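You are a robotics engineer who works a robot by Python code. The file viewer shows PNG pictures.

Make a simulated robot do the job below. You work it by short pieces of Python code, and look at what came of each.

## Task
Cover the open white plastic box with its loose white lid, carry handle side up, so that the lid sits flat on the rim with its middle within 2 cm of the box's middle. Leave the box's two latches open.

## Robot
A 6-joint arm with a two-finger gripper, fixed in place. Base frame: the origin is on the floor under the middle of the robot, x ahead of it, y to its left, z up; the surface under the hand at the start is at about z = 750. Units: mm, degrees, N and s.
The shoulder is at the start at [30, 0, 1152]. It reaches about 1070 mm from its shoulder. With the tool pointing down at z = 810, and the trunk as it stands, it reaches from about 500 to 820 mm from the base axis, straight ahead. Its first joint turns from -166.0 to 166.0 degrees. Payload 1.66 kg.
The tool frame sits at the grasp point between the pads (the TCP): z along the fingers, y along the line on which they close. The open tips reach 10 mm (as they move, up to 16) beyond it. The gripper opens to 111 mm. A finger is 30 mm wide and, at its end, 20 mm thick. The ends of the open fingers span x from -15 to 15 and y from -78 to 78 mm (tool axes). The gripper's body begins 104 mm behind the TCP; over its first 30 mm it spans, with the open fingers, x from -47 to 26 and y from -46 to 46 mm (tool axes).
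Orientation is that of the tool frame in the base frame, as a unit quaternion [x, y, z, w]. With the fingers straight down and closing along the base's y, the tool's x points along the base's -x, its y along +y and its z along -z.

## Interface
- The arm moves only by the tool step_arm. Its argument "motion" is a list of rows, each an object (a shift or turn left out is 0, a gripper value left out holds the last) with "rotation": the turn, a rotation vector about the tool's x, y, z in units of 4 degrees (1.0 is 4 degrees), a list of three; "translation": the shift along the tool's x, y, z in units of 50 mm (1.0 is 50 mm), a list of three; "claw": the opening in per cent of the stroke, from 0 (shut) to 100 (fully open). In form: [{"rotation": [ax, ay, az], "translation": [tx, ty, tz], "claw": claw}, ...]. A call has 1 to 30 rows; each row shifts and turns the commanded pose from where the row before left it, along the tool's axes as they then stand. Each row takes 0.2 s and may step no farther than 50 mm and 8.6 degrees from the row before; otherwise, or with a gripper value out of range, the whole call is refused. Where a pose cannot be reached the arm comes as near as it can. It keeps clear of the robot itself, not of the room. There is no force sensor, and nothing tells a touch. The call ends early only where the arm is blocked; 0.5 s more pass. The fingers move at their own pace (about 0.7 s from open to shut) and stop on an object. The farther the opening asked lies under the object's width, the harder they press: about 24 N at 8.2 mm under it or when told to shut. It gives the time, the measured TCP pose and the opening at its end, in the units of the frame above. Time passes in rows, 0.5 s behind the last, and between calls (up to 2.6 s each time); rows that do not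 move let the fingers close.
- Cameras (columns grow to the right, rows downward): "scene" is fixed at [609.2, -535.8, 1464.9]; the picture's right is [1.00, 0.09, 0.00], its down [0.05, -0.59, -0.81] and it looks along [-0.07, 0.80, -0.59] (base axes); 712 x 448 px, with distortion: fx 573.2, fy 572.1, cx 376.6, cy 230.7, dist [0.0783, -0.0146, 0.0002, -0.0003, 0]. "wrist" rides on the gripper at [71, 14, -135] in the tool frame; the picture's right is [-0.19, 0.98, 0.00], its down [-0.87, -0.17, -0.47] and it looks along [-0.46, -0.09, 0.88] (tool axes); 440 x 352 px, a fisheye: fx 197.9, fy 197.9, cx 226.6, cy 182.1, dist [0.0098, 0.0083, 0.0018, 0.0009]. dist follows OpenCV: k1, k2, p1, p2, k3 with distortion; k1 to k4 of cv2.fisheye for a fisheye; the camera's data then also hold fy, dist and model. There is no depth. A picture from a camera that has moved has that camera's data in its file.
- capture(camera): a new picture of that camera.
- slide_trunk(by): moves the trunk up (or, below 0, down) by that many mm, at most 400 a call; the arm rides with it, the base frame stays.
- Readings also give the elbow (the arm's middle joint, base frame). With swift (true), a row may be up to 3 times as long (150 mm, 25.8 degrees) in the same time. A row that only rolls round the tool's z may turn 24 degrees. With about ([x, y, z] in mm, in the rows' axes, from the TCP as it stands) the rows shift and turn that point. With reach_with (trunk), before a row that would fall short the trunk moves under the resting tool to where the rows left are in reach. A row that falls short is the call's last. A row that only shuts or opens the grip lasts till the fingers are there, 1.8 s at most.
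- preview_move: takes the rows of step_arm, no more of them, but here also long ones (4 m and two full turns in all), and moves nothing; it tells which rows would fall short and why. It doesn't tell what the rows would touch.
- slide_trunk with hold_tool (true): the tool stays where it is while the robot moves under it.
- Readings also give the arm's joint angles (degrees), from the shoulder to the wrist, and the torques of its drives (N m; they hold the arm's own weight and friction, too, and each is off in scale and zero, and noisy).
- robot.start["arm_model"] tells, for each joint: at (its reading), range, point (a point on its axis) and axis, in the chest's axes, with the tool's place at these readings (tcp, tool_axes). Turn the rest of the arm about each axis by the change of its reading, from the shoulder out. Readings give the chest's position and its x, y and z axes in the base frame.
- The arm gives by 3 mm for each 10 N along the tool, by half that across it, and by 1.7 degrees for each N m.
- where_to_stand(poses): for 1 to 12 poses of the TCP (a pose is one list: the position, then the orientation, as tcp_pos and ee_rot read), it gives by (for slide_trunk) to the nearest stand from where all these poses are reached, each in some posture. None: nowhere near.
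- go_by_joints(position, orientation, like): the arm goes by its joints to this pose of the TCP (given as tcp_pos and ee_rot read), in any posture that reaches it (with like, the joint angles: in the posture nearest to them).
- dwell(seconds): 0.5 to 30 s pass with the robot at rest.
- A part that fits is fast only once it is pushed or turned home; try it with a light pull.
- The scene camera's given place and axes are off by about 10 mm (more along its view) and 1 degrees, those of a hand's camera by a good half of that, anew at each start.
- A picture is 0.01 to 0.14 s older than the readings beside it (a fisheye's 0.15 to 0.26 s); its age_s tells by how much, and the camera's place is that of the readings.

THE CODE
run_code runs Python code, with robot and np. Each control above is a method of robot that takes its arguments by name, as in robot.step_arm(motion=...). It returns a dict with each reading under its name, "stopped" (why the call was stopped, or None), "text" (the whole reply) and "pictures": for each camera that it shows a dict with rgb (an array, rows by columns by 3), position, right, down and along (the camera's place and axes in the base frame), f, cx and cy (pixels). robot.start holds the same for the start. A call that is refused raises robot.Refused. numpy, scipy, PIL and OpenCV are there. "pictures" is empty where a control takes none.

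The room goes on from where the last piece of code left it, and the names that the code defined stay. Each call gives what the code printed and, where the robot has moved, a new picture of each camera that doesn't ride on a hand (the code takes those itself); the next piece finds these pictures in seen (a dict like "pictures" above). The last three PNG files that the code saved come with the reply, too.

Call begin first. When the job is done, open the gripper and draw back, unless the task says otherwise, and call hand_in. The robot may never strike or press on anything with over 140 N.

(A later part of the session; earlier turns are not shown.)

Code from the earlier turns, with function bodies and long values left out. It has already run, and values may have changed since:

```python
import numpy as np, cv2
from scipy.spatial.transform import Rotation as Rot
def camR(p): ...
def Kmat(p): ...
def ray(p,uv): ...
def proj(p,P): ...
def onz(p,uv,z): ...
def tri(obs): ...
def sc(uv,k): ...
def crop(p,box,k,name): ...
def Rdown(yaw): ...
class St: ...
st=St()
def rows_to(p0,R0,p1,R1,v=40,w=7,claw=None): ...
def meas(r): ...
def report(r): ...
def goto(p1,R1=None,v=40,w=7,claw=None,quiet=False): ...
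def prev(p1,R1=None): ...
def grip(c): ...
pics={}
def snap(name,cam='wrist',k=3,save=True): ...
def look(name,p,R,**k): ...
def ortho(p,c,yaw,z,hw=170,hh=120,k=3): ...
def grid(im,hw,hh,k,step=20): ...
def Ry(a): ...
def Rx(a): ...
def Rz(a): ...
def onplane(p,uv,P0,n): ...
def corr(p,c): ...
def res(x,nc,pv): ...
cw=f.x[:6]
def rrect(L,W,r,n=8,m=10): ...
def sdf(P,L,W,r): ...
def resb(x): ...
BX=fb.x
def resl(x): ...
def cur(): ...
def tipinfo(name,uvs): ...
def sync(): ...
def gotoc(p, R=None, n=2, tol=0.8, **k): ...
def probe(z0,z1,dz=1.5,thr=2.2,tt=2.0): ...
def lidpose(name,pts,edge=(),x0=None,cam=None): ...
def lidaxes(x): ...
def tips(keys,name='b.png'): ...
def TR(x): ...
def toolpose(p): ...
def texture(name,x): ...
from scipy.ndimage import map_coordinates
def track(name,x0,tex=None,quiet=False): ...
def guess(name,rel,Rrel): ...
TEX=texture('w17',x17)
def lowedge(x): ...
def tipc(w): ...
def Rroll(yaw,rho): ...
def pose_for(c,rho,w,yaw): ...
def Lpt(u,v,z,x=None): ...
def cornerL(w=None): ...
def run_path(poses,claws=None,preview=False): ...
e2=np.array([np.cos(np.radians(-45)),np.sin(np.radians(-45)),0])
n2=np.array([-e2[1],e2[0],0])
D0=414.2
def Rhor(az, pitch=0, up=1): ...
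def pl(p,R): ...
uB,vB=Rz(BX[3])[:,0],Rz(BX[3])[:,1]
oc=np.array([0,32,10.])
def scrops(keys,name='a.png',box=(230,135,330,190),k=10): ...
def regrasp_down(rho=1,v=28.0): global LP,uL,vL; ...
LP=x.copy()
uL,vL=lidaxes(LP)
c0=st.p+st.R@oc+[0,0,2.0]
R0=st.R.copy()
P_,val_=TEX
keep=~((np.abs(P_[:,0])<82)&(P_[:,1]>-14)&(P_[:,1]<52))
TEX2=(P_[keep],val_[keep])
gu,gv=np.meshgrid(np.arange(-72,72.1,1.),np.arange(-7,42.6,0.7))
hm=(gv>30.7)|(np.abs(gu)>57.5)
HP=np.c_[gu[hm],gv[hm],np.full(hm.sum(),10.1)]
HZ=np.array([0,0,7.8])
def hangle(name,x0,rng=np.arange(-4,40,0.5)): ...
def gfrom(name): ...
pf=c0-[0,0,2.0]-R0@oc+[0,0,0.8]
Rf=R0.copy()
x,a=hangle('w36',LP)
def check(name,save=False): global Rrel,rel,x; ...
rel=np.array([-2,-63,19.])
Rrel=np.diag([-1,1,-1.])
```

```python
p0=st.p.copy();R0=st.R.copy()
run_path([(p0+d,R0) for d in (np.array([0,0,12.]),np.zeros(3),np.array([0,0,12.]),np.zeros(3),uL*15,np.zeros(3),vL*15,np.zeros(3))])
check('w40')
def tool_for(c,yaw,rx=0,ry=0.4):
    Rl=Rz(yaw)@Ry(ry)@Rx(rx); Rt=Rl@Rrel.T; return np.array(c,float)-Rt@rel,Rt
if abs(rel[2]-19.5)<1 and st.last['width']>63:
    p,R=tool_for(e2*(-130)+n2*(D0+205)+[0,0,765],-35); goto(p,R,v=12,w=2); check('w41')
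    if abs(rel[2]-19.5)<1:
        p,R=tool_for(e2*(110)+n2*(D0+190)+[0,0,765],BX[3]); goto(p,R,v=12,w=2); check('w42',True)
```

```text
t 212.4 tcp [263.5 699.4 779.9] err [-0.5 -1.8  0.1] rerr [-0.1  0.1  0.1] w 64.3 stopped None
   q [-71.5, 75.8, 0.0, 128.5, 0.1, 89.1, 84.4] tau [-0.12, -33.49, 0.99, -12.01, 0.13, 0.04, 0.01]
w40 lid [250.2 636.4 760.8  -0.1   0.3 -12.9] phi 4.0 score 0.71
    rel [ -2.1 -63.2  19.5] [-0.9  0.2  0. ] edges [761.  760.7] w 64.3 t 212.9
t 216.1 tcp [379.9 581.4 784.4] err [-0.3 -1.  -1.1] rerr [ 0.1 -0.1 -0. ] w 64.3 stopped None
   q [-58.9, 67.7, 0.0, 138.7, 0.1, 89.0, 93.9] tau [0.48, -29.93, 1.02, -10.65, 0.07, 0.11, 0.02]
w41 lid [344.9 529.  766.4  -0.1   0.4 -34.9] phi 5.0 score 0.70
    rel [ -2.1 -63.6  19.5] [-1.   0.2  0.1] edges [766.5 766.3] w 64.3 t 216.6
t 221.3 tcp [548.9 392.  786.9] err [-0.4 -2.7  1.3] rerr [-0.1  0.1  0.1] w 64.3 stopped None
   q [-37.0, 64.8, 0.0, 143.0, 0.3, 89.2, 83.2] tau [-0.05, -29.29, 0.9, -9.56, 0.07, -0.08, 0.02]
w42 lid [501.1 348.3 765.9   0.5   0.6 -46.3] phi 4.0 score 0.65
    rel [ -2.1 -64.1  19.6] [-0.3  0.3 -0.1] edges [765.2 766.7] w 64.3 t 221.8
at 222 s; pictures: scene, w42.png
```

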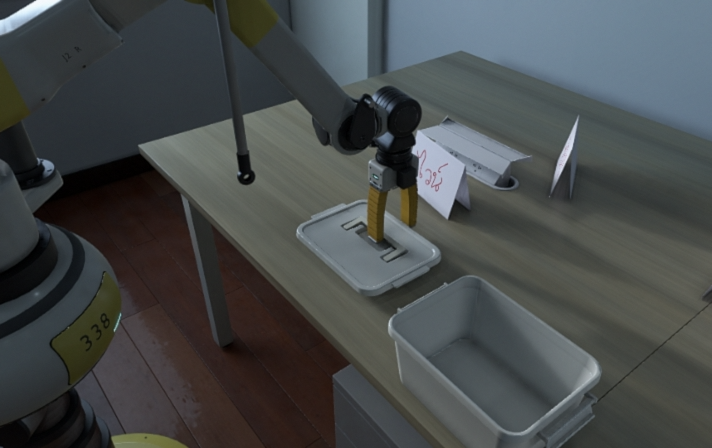

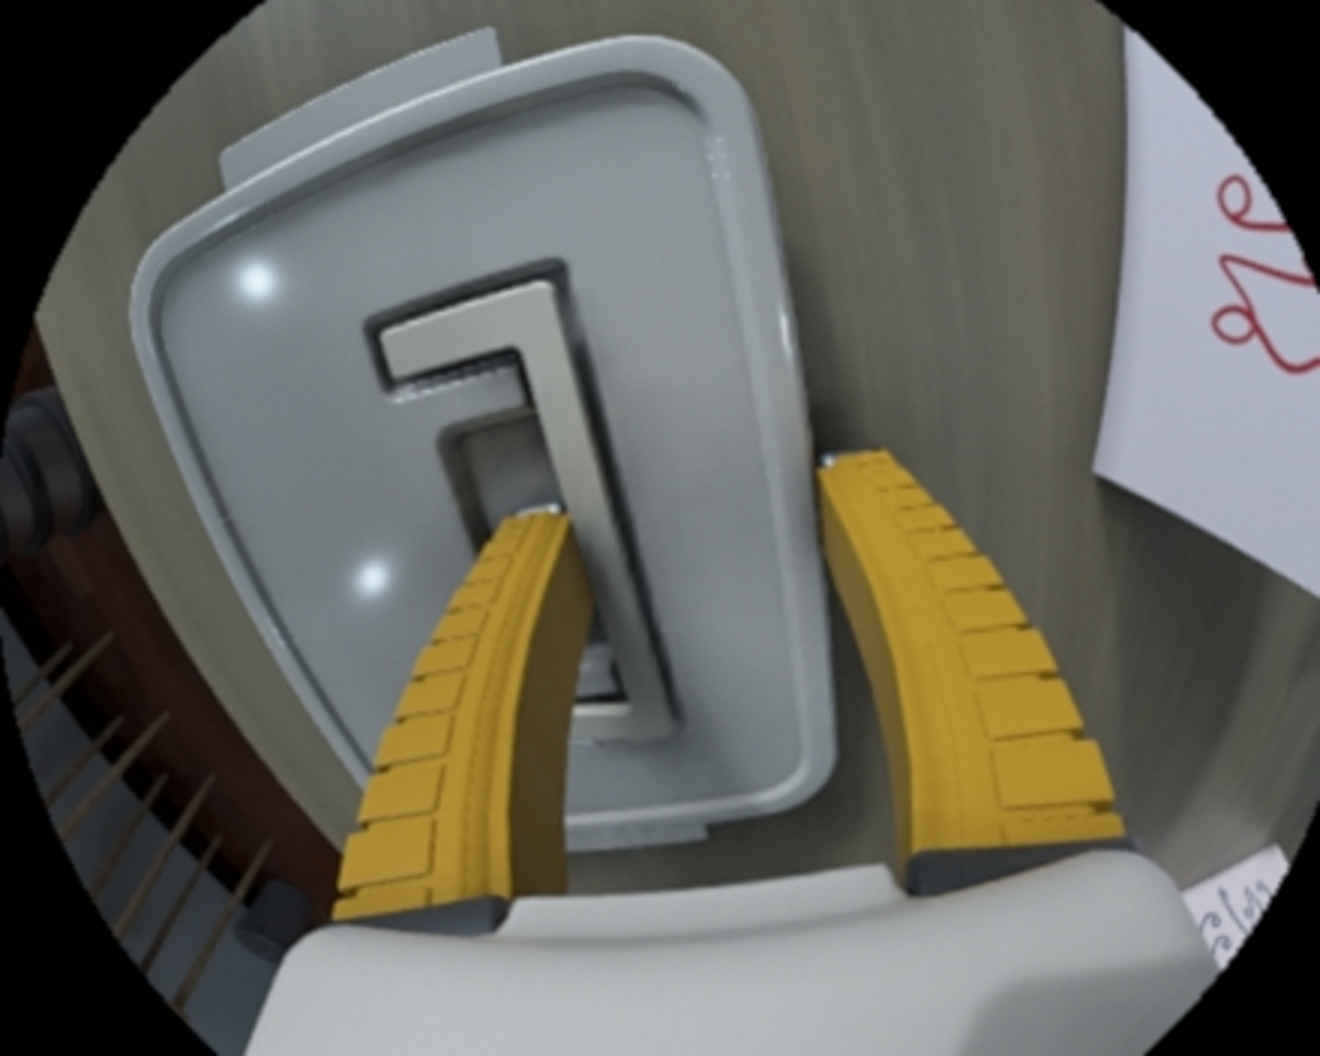

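```python
REL=np.array([-2.1,-63.2,19.5]); RREL=np.diag([-1,1,-1.])@Rot.from_rotvec([-0.9,0.2,0],degrees=True).as_matrix()
def tool_for(c,yaw,rx=0,ry=0.4):
    Rl=Rz(yaw)@Ry(ry)@Rx(rx); Rt=Rl@RREL.T; return np.array(c,float)-Rt@REL,Rt
def lid_now():
    pm,Rm=meas(st.last); c=pm+Rm@REL; e=Rot.from_matrix(Rm@RREL).as_euler('xyz',degrees=True)
    return (c-np.r_[BX[:2],0])@Rz(BX[3]),e
goto(st.p+[0,0,135],v=10); check('w43',True); print(lid_now())
BC=np.r_[BX[:2],0]+uB*1.0
p,R=tool_for(BC-uB*170+vB*10+[0,0,900],BX[3]); goto(p,R,v=12); check('w44',True); print(lid_now())
```

```text
t 225.0 tcp [548.8 393.8 920.2] err [-0.5 -0.9 -0.4] rerr [-0.1 -0.   0.1] w 64.3 stopped None
   q [-37.0, 49.5, 0.0, 130.7, 0.3, 89.2, 83.1] tau [0.68, -27.81, 0.89, -11.72, 0.1, -0.07, -0.06]
w43 lid [502.8 346.3 899.    1.9   0.5 -46.7] phi 0.5 score 0.66
    rel [ -1.7 -65.3  20.4] [ 1.   0.4 -0.6] edges [895.8 902.1] w 64.3 t 225.5
(array([-382.7,   84.3,  899.2]), array([  0. ,   0.3, -46. ]))
t 229.7 tcp [643.8 187.4 919.9] err [-0.2 -1.2 -0.6] rerr [-0.  -0.1 -0. ] w 64.3 stopped None
   q [-16.7, 48.6, 0.0, 131.7, 0.6, 89.3, 62.8] tau [-0.21, -27.81, 0.73, -11.24, 0.03, -0.05, 0.04]
w44 lid [596.7 141.6 899.4   1.8   0.6 -46.6] phi 39.5 score 0.59
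    rel [ -1.9 -64.9  20.2] [ 1.   0.4 -0.5] edges [896.4 902.3] w 64.3 t 230.2
(array([-168.5,    9.2,  899.4]), array([  0. ,   0.3, -46. ]))
at 230 s; pictures: scene, w43.png, w44.png
```

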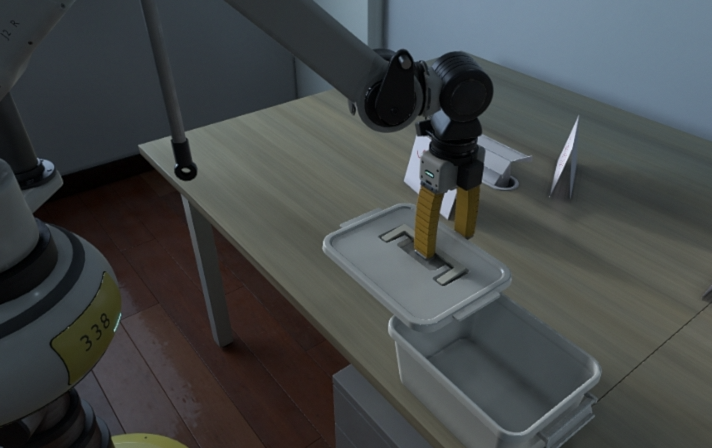

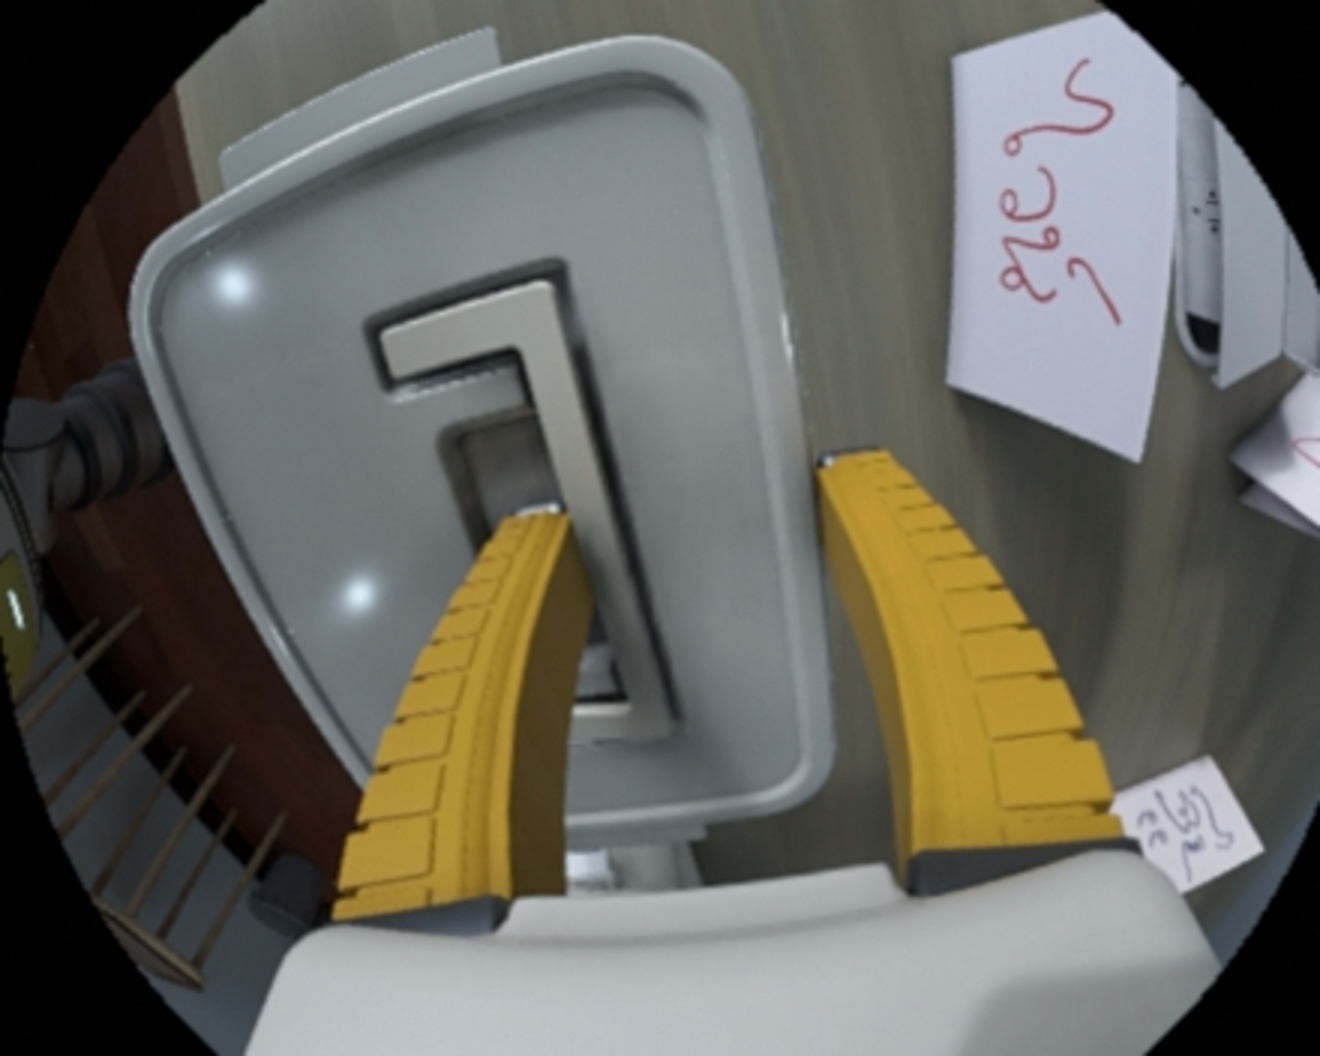

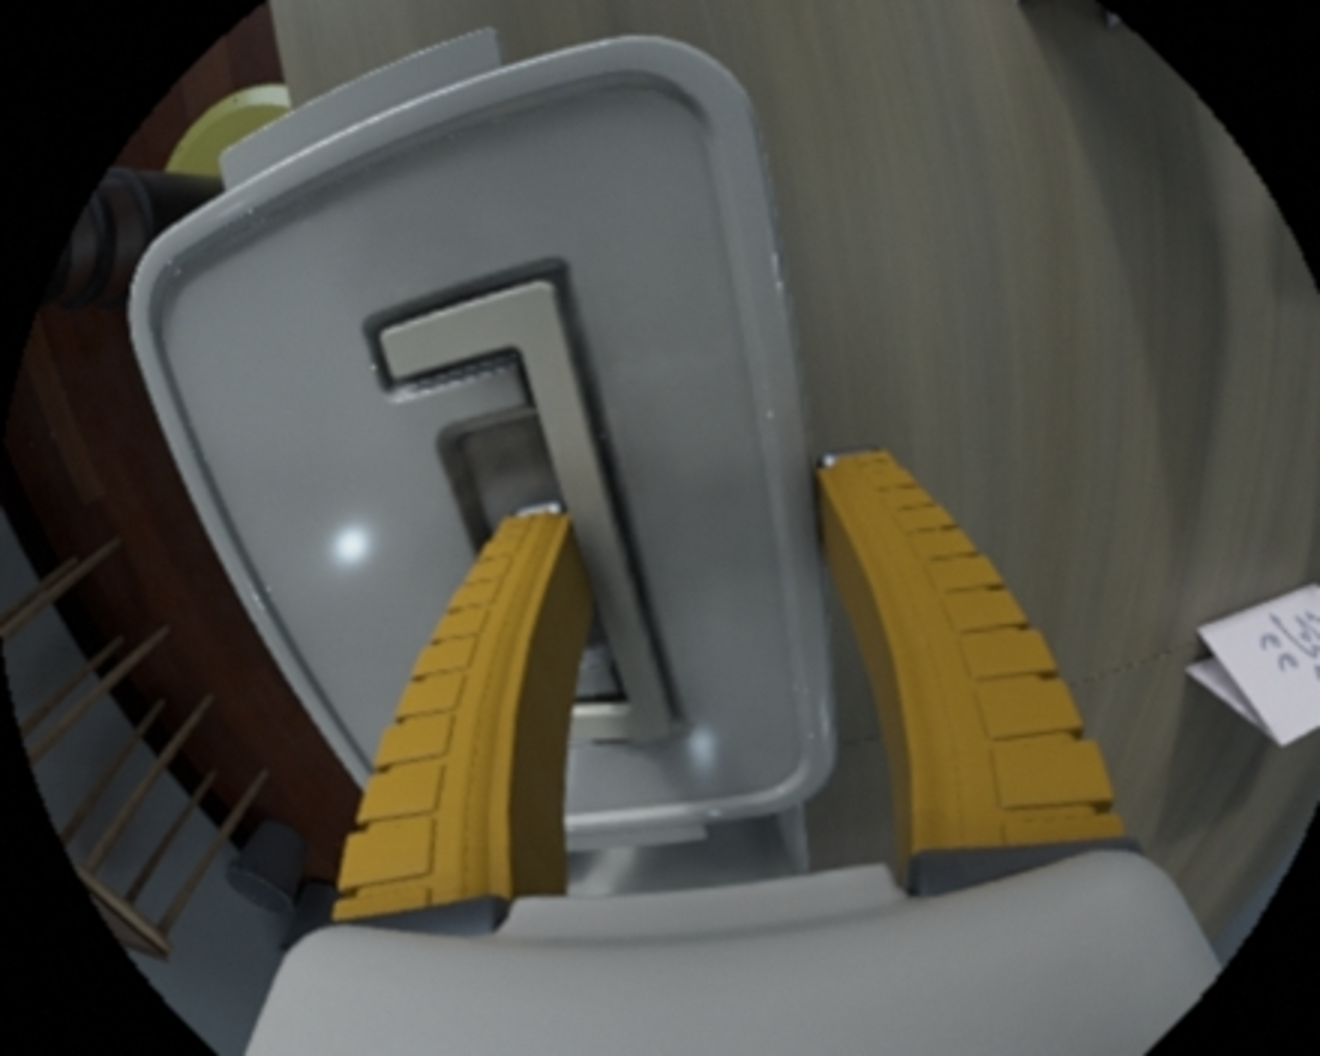

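```python
p,R=tool_for(BC+[0,0,900],BX[3]); goto(p,R,v=12)
p,R=tool_for(BC+[0,0,886],BX[3]); gotoc(p,R,v=5); print(lid_now())
snap('w45'); snap('s14','scene',save=False); crop(pics['s14'],(370,240,620,448),5,'a.png')
```

```text
t 233.7 tcp [752.7  56.5 920.6] err [-2.1 -2.8  0.1] rerr [-0.  -0.1 -0. ] w 64.3 stopped None
   q [-4.2, 59.8, 0.0, 119.6, 0.7, 89.5, 50.3] tau [-0.07, -31.32, 0.78, -12.88, 0.05, -0.08, 0.04]
t 237.3 tcp [754.6  57.5 905.6] err [-0.2 -1.8 -0.9] rerr [-0.  -0.1 -0. ] w 64.3 stopped None
   q [-4.4, 61.3, 0.0, 120.9, 0.7, 89.4, 50.5] tau [0.35, -31.6, 0.98, -12.86, 0.1, 0.03, -0.02]
(array([  2.2,  -1.4, 885.1]), array([  0. ,   0.3, -46. ]))
at 237 s; pictures: scene, w45.png, a.png
```

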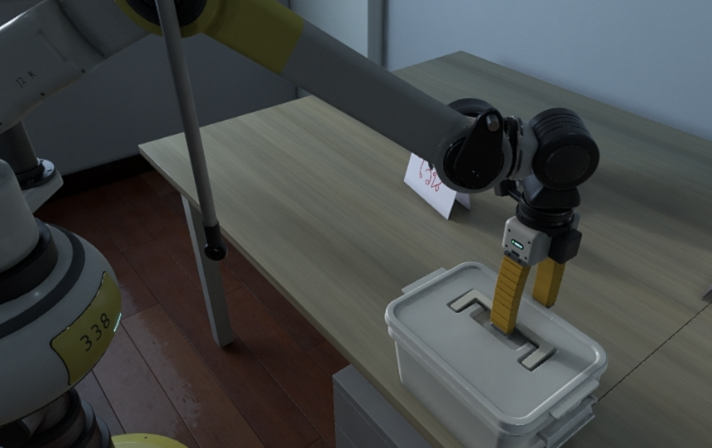

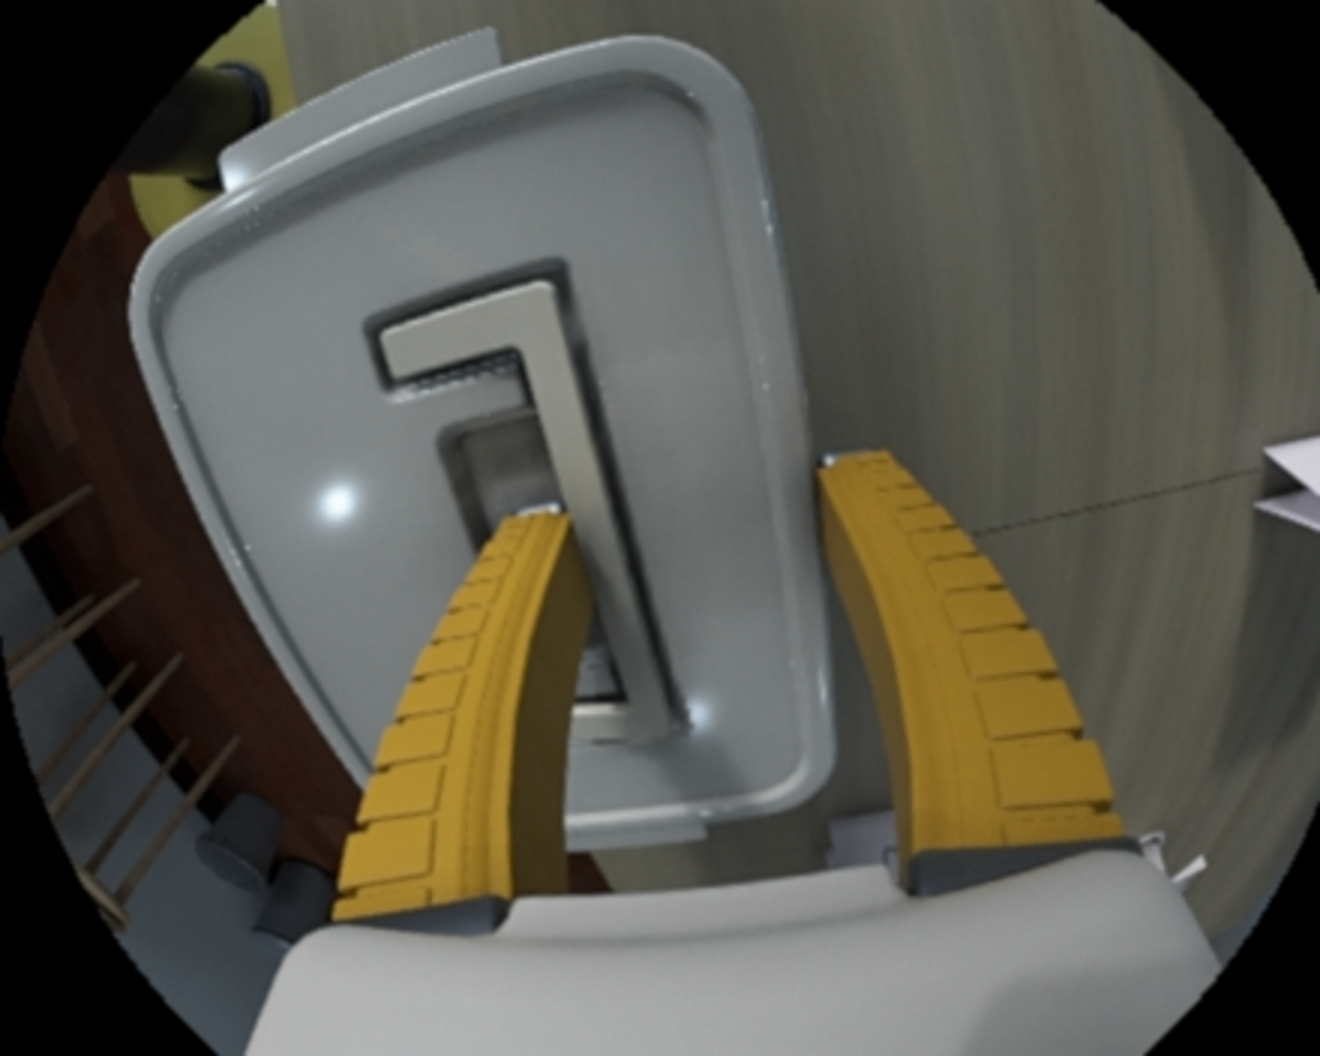

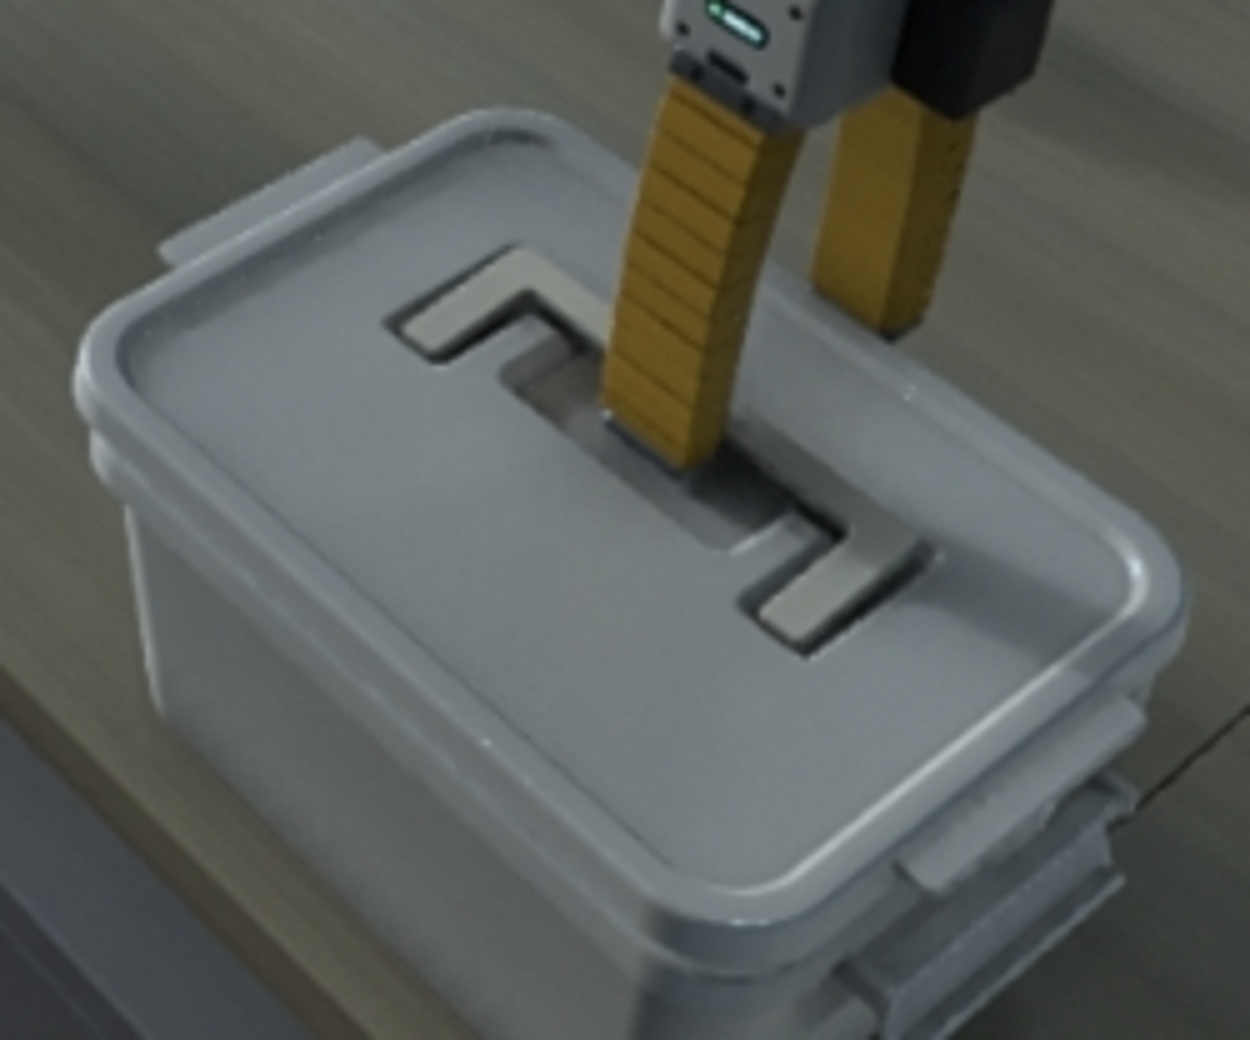

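```python
x45=guess('w45',REL,RREL); TEX3=texture('w45',x45)
def relcheck(name,save=False):
    snap(name,save=save); x,rel_,Rr=track(name,guess(name,REL,RREL),TEX3,quiet=True)
    rr=Rot.from_matrix(RREL.T@Rr).as_rotvec(degrees=True); d=RREL.T@(rel_-REL); return x,d,rr
goto(st.p+vB*1.2-uB*1.0+[0,0,-5],v=2,quiet=True); cur(); t0=np.array(st.last['joint torques']); print(lid_now())
for i in range(10):
    goto(st.p+[0,0,-2],quiet=True); cur()
    x,d,rr=relcheck('w46'); dt=np.array(st.last['joint torques'])-t0
    print(lid_now()[0],'cmdz %.1f'%(st.p[2]-20.5),'lid moved in hand',d,rr,'dtau',dt[[0,1,3,4,5]].round(2).tolist(),st.last['width'])
    if dt[1]>2 or np.abs(d).max()>0.8 or np.abs(rr).max()>0.6: break
snap('w46'); snap('s15','scene',save=False); crop(pics['s15'],(370,240,620,448),5,'a.png')
```

```text
(array([  0.5,   1.2, 880.6]), array([  0. ,   0.3, -46. ]))
[  0.2   2.5 877.3] cmdz 879.0 lid moved in hand [-0. -0.  0.] [ 0. -0.  0.] dtau [-0.16, 0.28, -0.03, -0.01, 0.05] 64.3
[  0.1   1.2 876.3] cmdz 877.0 lid moved in hand [-0.  0.  0.] [-0. -0. -0.] dtau [-0.19, -0.3, 0.07, -0.01, 0.02] 64.3
[  1.    1.2 875.4] cmdz 875.0 lid moved in hand [ 0. -0.  0.] [ 0.  0. -0.] dtau [0.01, -0.03, 0.02, -0.01, 0.0] 64.3
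[  0.5   1.7 872.5] cmdz 873.0 lid moved in hand [-0. -0.  0.] [-0.  0. -0.] dtau [-0.01, -0.3, -0.12, 0.02, -0.01] 64.3
[  1.5   2.  869.6] cmdz 871.0 lid moved in hand [0. 0. 0.] [ 0.  0. -0.] dtau [-0.33, -0.09, 0.15, -0.04, 0.0] 64.3
[  0.6   0.6 868.5] cmdz 869.0 lid moved in hand [-0. -0.  0.] [ 0.  0. -0.] dtau [-0.05, -0.11, 0.08, -0.03, 0.01] 64.3
[  1.6   1.6 864.9] cmdz 867.0 lid moved in hand [-0.  0.  0.] [0. 0. 0.] dtau [0.0, -0.1, 0.19, -0.02, -0.04] 64.3
[  0.7   2.2 864.8] cmdz 865.0 lid moved in hand [-0. -0. -0.] [ 0.   0.2 -0. ] dtau [-0.07, -0.03, 0.23, -0.11, -0.04] 64.3
[  1.    1.2 862.4] cmdz 863.0 lid moved in hand [-0.2 -0.   0. ] [ 0.1  0.7 -0. ] dtau [-0.18, 0.66, 1.13, -0.07, 0.07] 63.8
at 248 s; pictures: scene, w46.png, a.png
```

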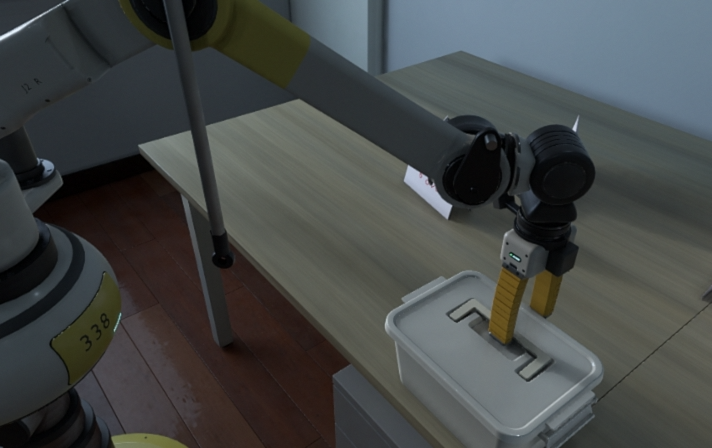

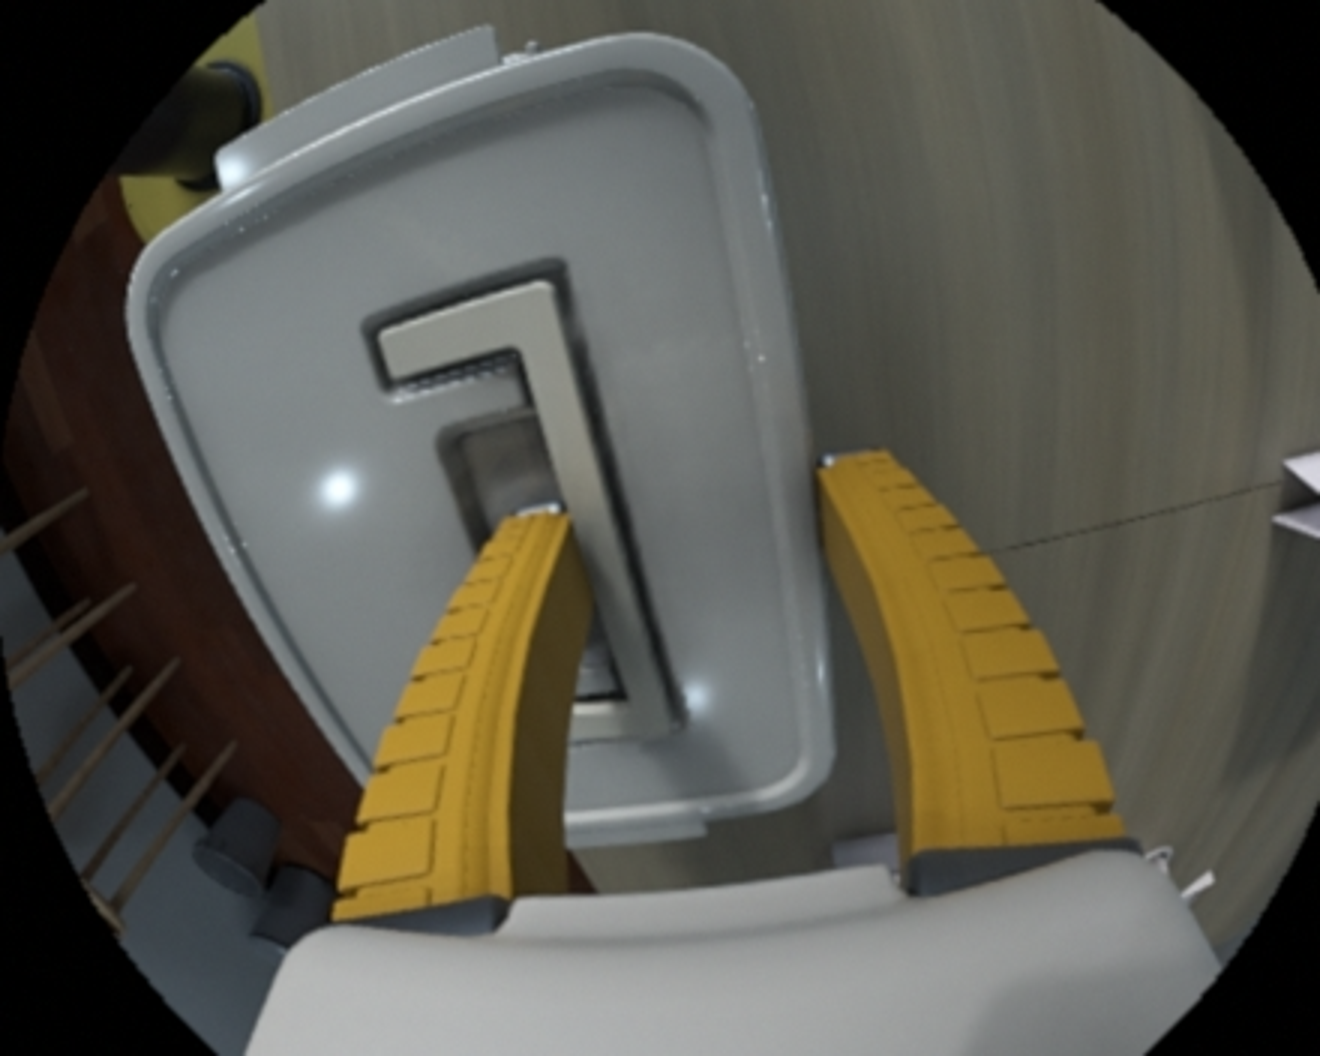

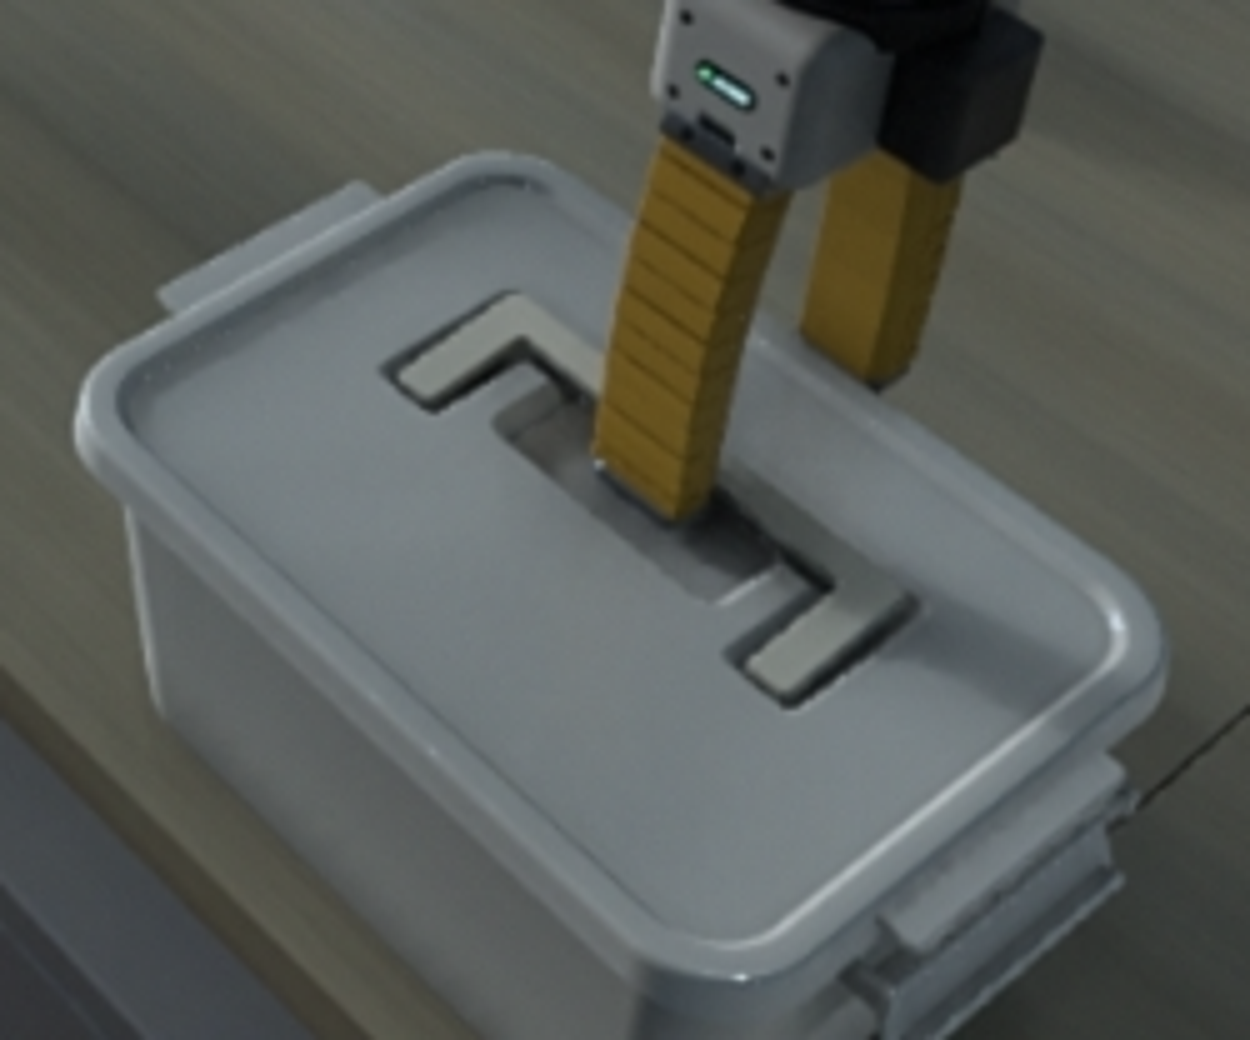

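```python
for i in range(2):
    goto(st.p+[0,0,-1.3],quiet=True); cur()
    x,d,rr=relcheck('w46'); dt=np.array(st.last['joint torques'])-t0
    print(lid_now()[0],'cmdz %.1f'%(st.p[2]-20.5),'lid',x,'moved in hand',d,rr,'dtau',dt[[0,1,3,4,5]].round(2).tolist(),st.last['width'])
    if dt[1]>2.5: break
snap('w46'); snap('s15','scene',save=False); crop(pics['s15'],(370,240,620,448),5,'a.png')
```

```text
[  1.    1.2 862.2] cmdz 861.7 lid [710.8  15.1 864.9  -0.    1.2 -46.1] moved in hand [-0.2 -0.   0.1] [ 0.1  0.7 -0. ] dtau [-0.25, 1.24, 2.2, -0.06, 0.15] 64.7
[  1.    1.2 861.9] cmdz 860.4 lid [710.9  16.4 864.6  -0.1   1.2 -46.1] moved in hand [-0.2 -0.1  0.3] [ 0.2  0.7 -0. ] dtau [0.02, 2.84, 3.65, -0.11, 0.41] 64.7
at 250 s; pictures: scene, w46.png, a.png
```

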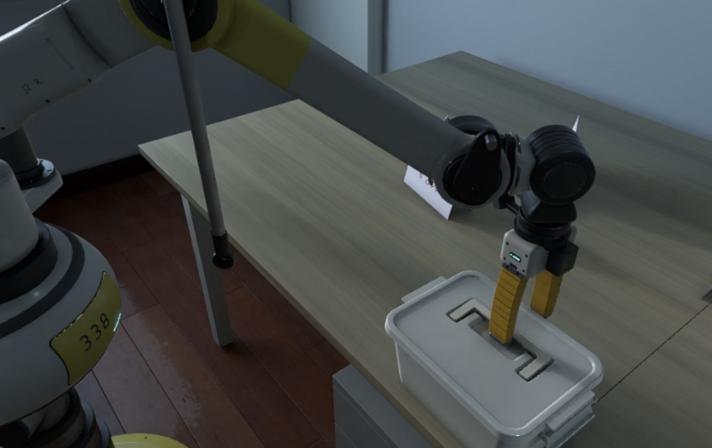

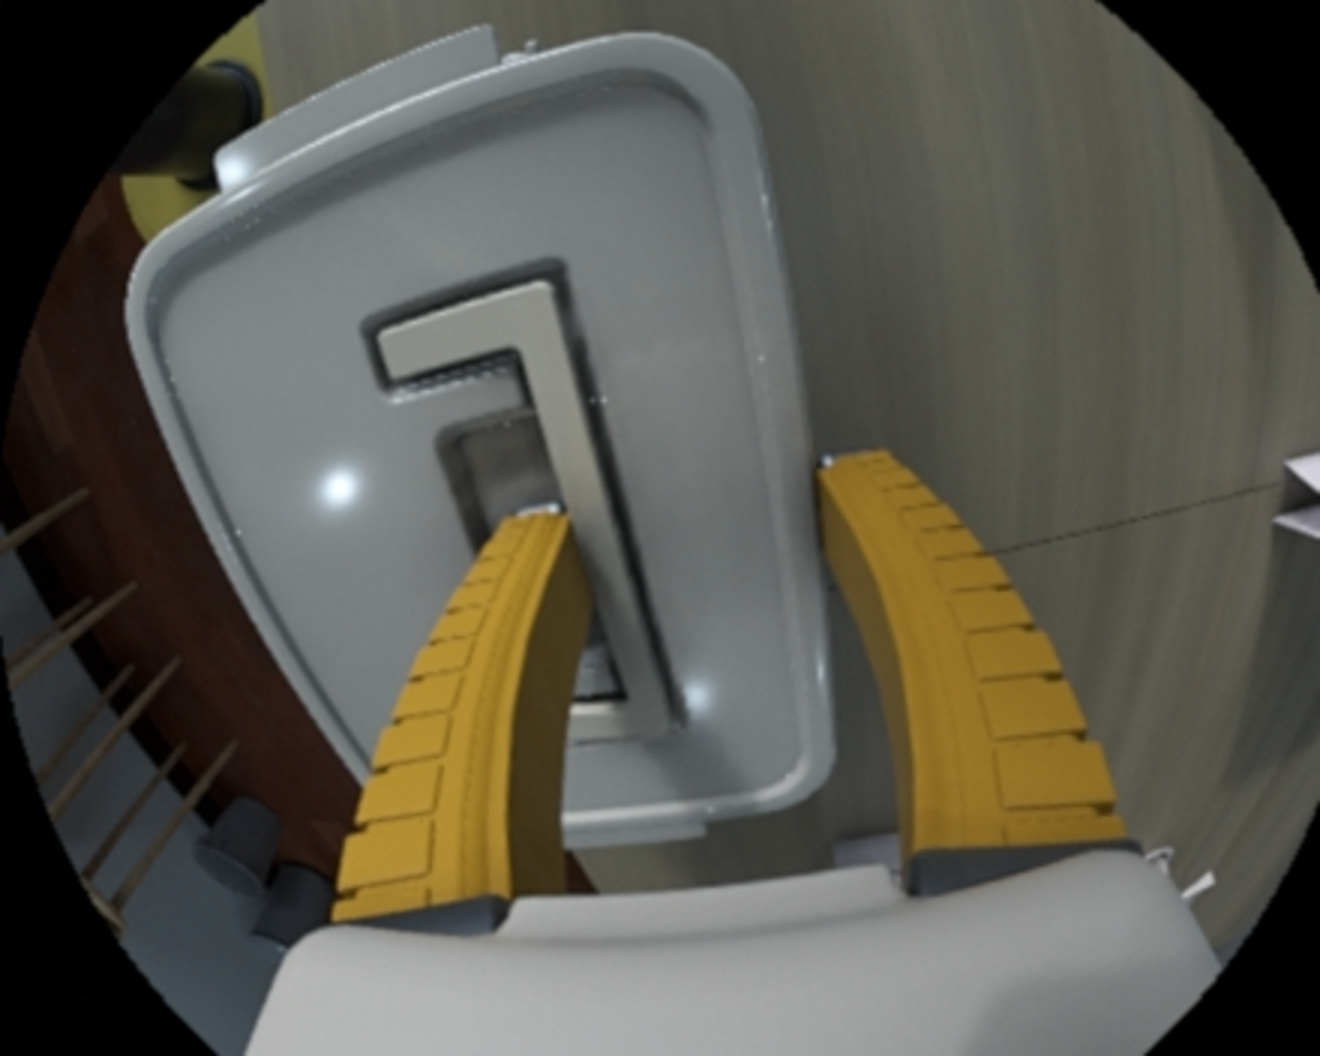

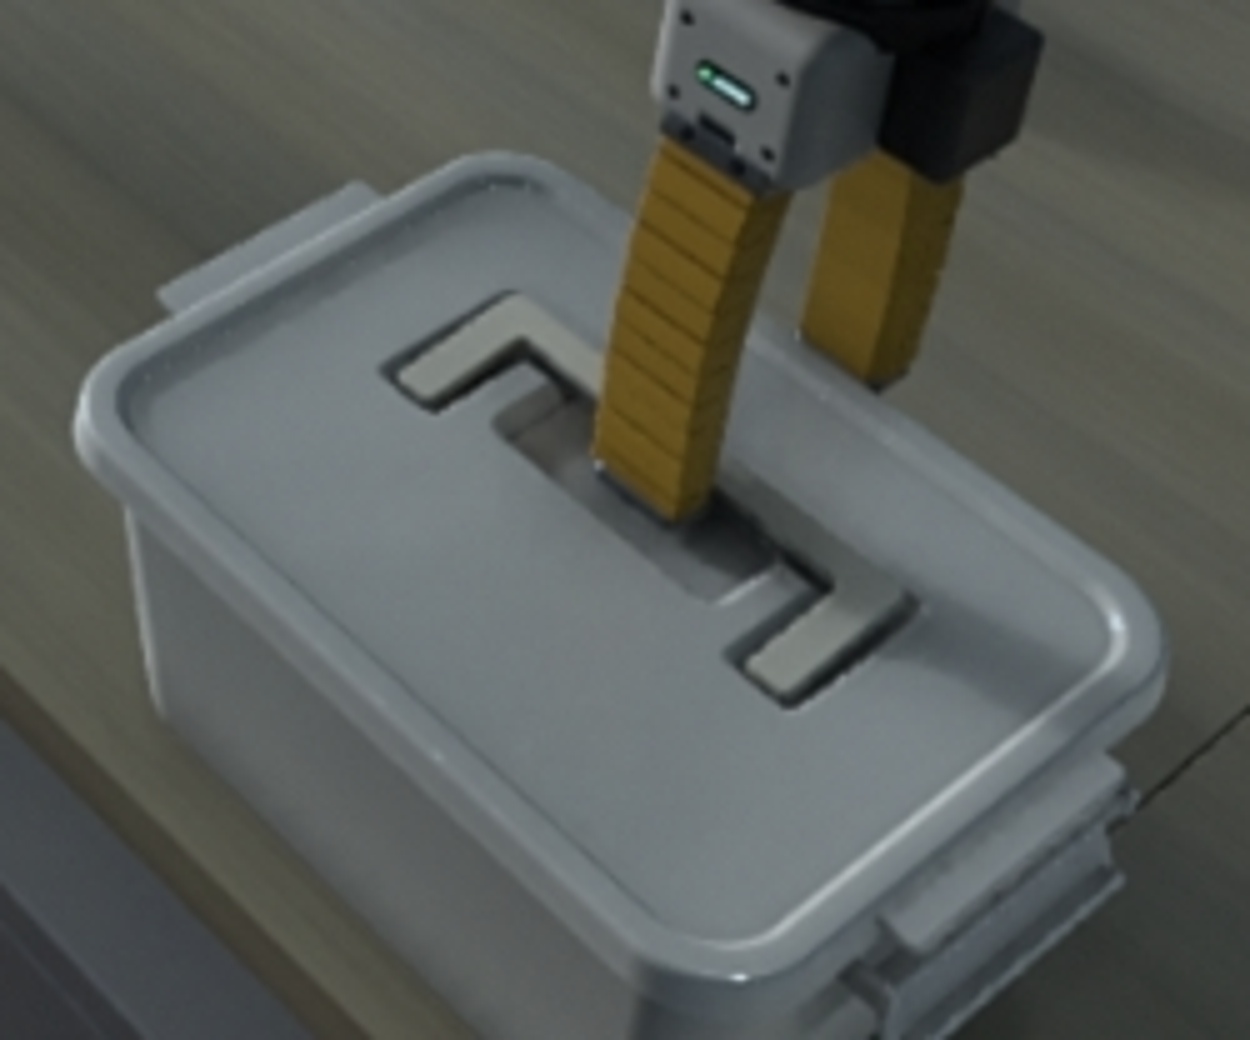

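```python
goto(st.p+[0,0,2.8])
grip(64); cur()
x,d,rr=relcheck('w47'); print(x,d,rr)
goto(st.p+[0,0,30],v=5)
grip(100)
look('c1',[755,62,930],Rdown(-46))
look('c2',[700,20,960],Rdown(44))
look('c3',[690,40,960],Rdown(134))
```

```text
t 250.2 tcp [755.7  60.1 882.6] err [ 0.8 -0.8 -1.1] rerr [-0.   0.2 -0. ] w 64.3 stopped None
   q [-4.5, 63.5, 0.0, 122.6, 0.7, 89.5, 50.6] tau [0.52, -30.95, 0.93, -11.13, 0.22, 0.07, -0.07]
t 251.0 tcp [755.5  59.9 882.2] err [ 0.6 -1.  -1.5] rerr [-0.2  0.1 -0.1] w 71.3 stopped None
   q [-4.5, 63.5, 0.0, 122.6, 0.6, 89.6, 50.6] tau [-0.24, -30.46, 0.75, -12.06, 0.21, -0.04, 0.0]
[712.4  17.1 864.7  -0.    1.2 -46.1] [0.3 1.8 0.4] [ 0.2  0.7 -0. ]
t 253.2 tcp [756.8  61.2 913.1] err [ 1.9  0.3 -0.6] rerr [-0.   0.2 -0.1] w 71.3 stopped None
   q [-4.5, 60.7, 0.0, 120.0, 0.7, 89.5, 50.7] tau [0.58, -31.61, 0.78, -12.6, 0.19, -0.04, -0.02]
t 253.9 tcp [756.9  61.3 913. ] err [ 2.   0.4 -0.7] rerr [-0.   0.2 -0.1] w 111.0 stopped None
   q [-4.5, 60.7, 0.0, 120.0, 0.7, 89.5, 50.7] tau [0.4, -31.14, 0.89, -12.74, 0.14, -0.01, -0.04]
t 254.6 tcp [756.1  62.5 929.8] err [ 1.1  0.5 -0.2] rerr [ 0.1  0.3 -0.2] w 111.0 stopped None
   q [-4.8, 59.7, 0.0, 117.9, 0.2, 90.3, 50.9] tau [0.39, -30.8, 0.91, -12.43, 0.15, 0.01, -0.02]
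t 258.1 tcp [700.1  19.5 959.1] err [ 0.1 -0.5 -0.9] rerr [ 0.3  0.5 -0.1] w 111.0 stopped None
   q [-1.5, 49.1, 0.0, 123.1, 0.3, 90.5, -42.4] tau [0.21, -28.05, 0.77, -12.42, 0.04, 0.12, 0.01]
t 261.7 tcp [690.2  40.4 958.3] err [ 0.2  0.4 -1.7] rerr [-0.1  0.3 -0.3] w 111.0 stopped None
   q [-3.5, 47.8, 0.0, 124.5, -0.1, 90.3, -130.2] tau [0.79, -28.21, 0.77, -11.82, 0.17, -0.11, -0.01]
at 262 s; pictures: scene, c1.png, c2.png, c3.png
```

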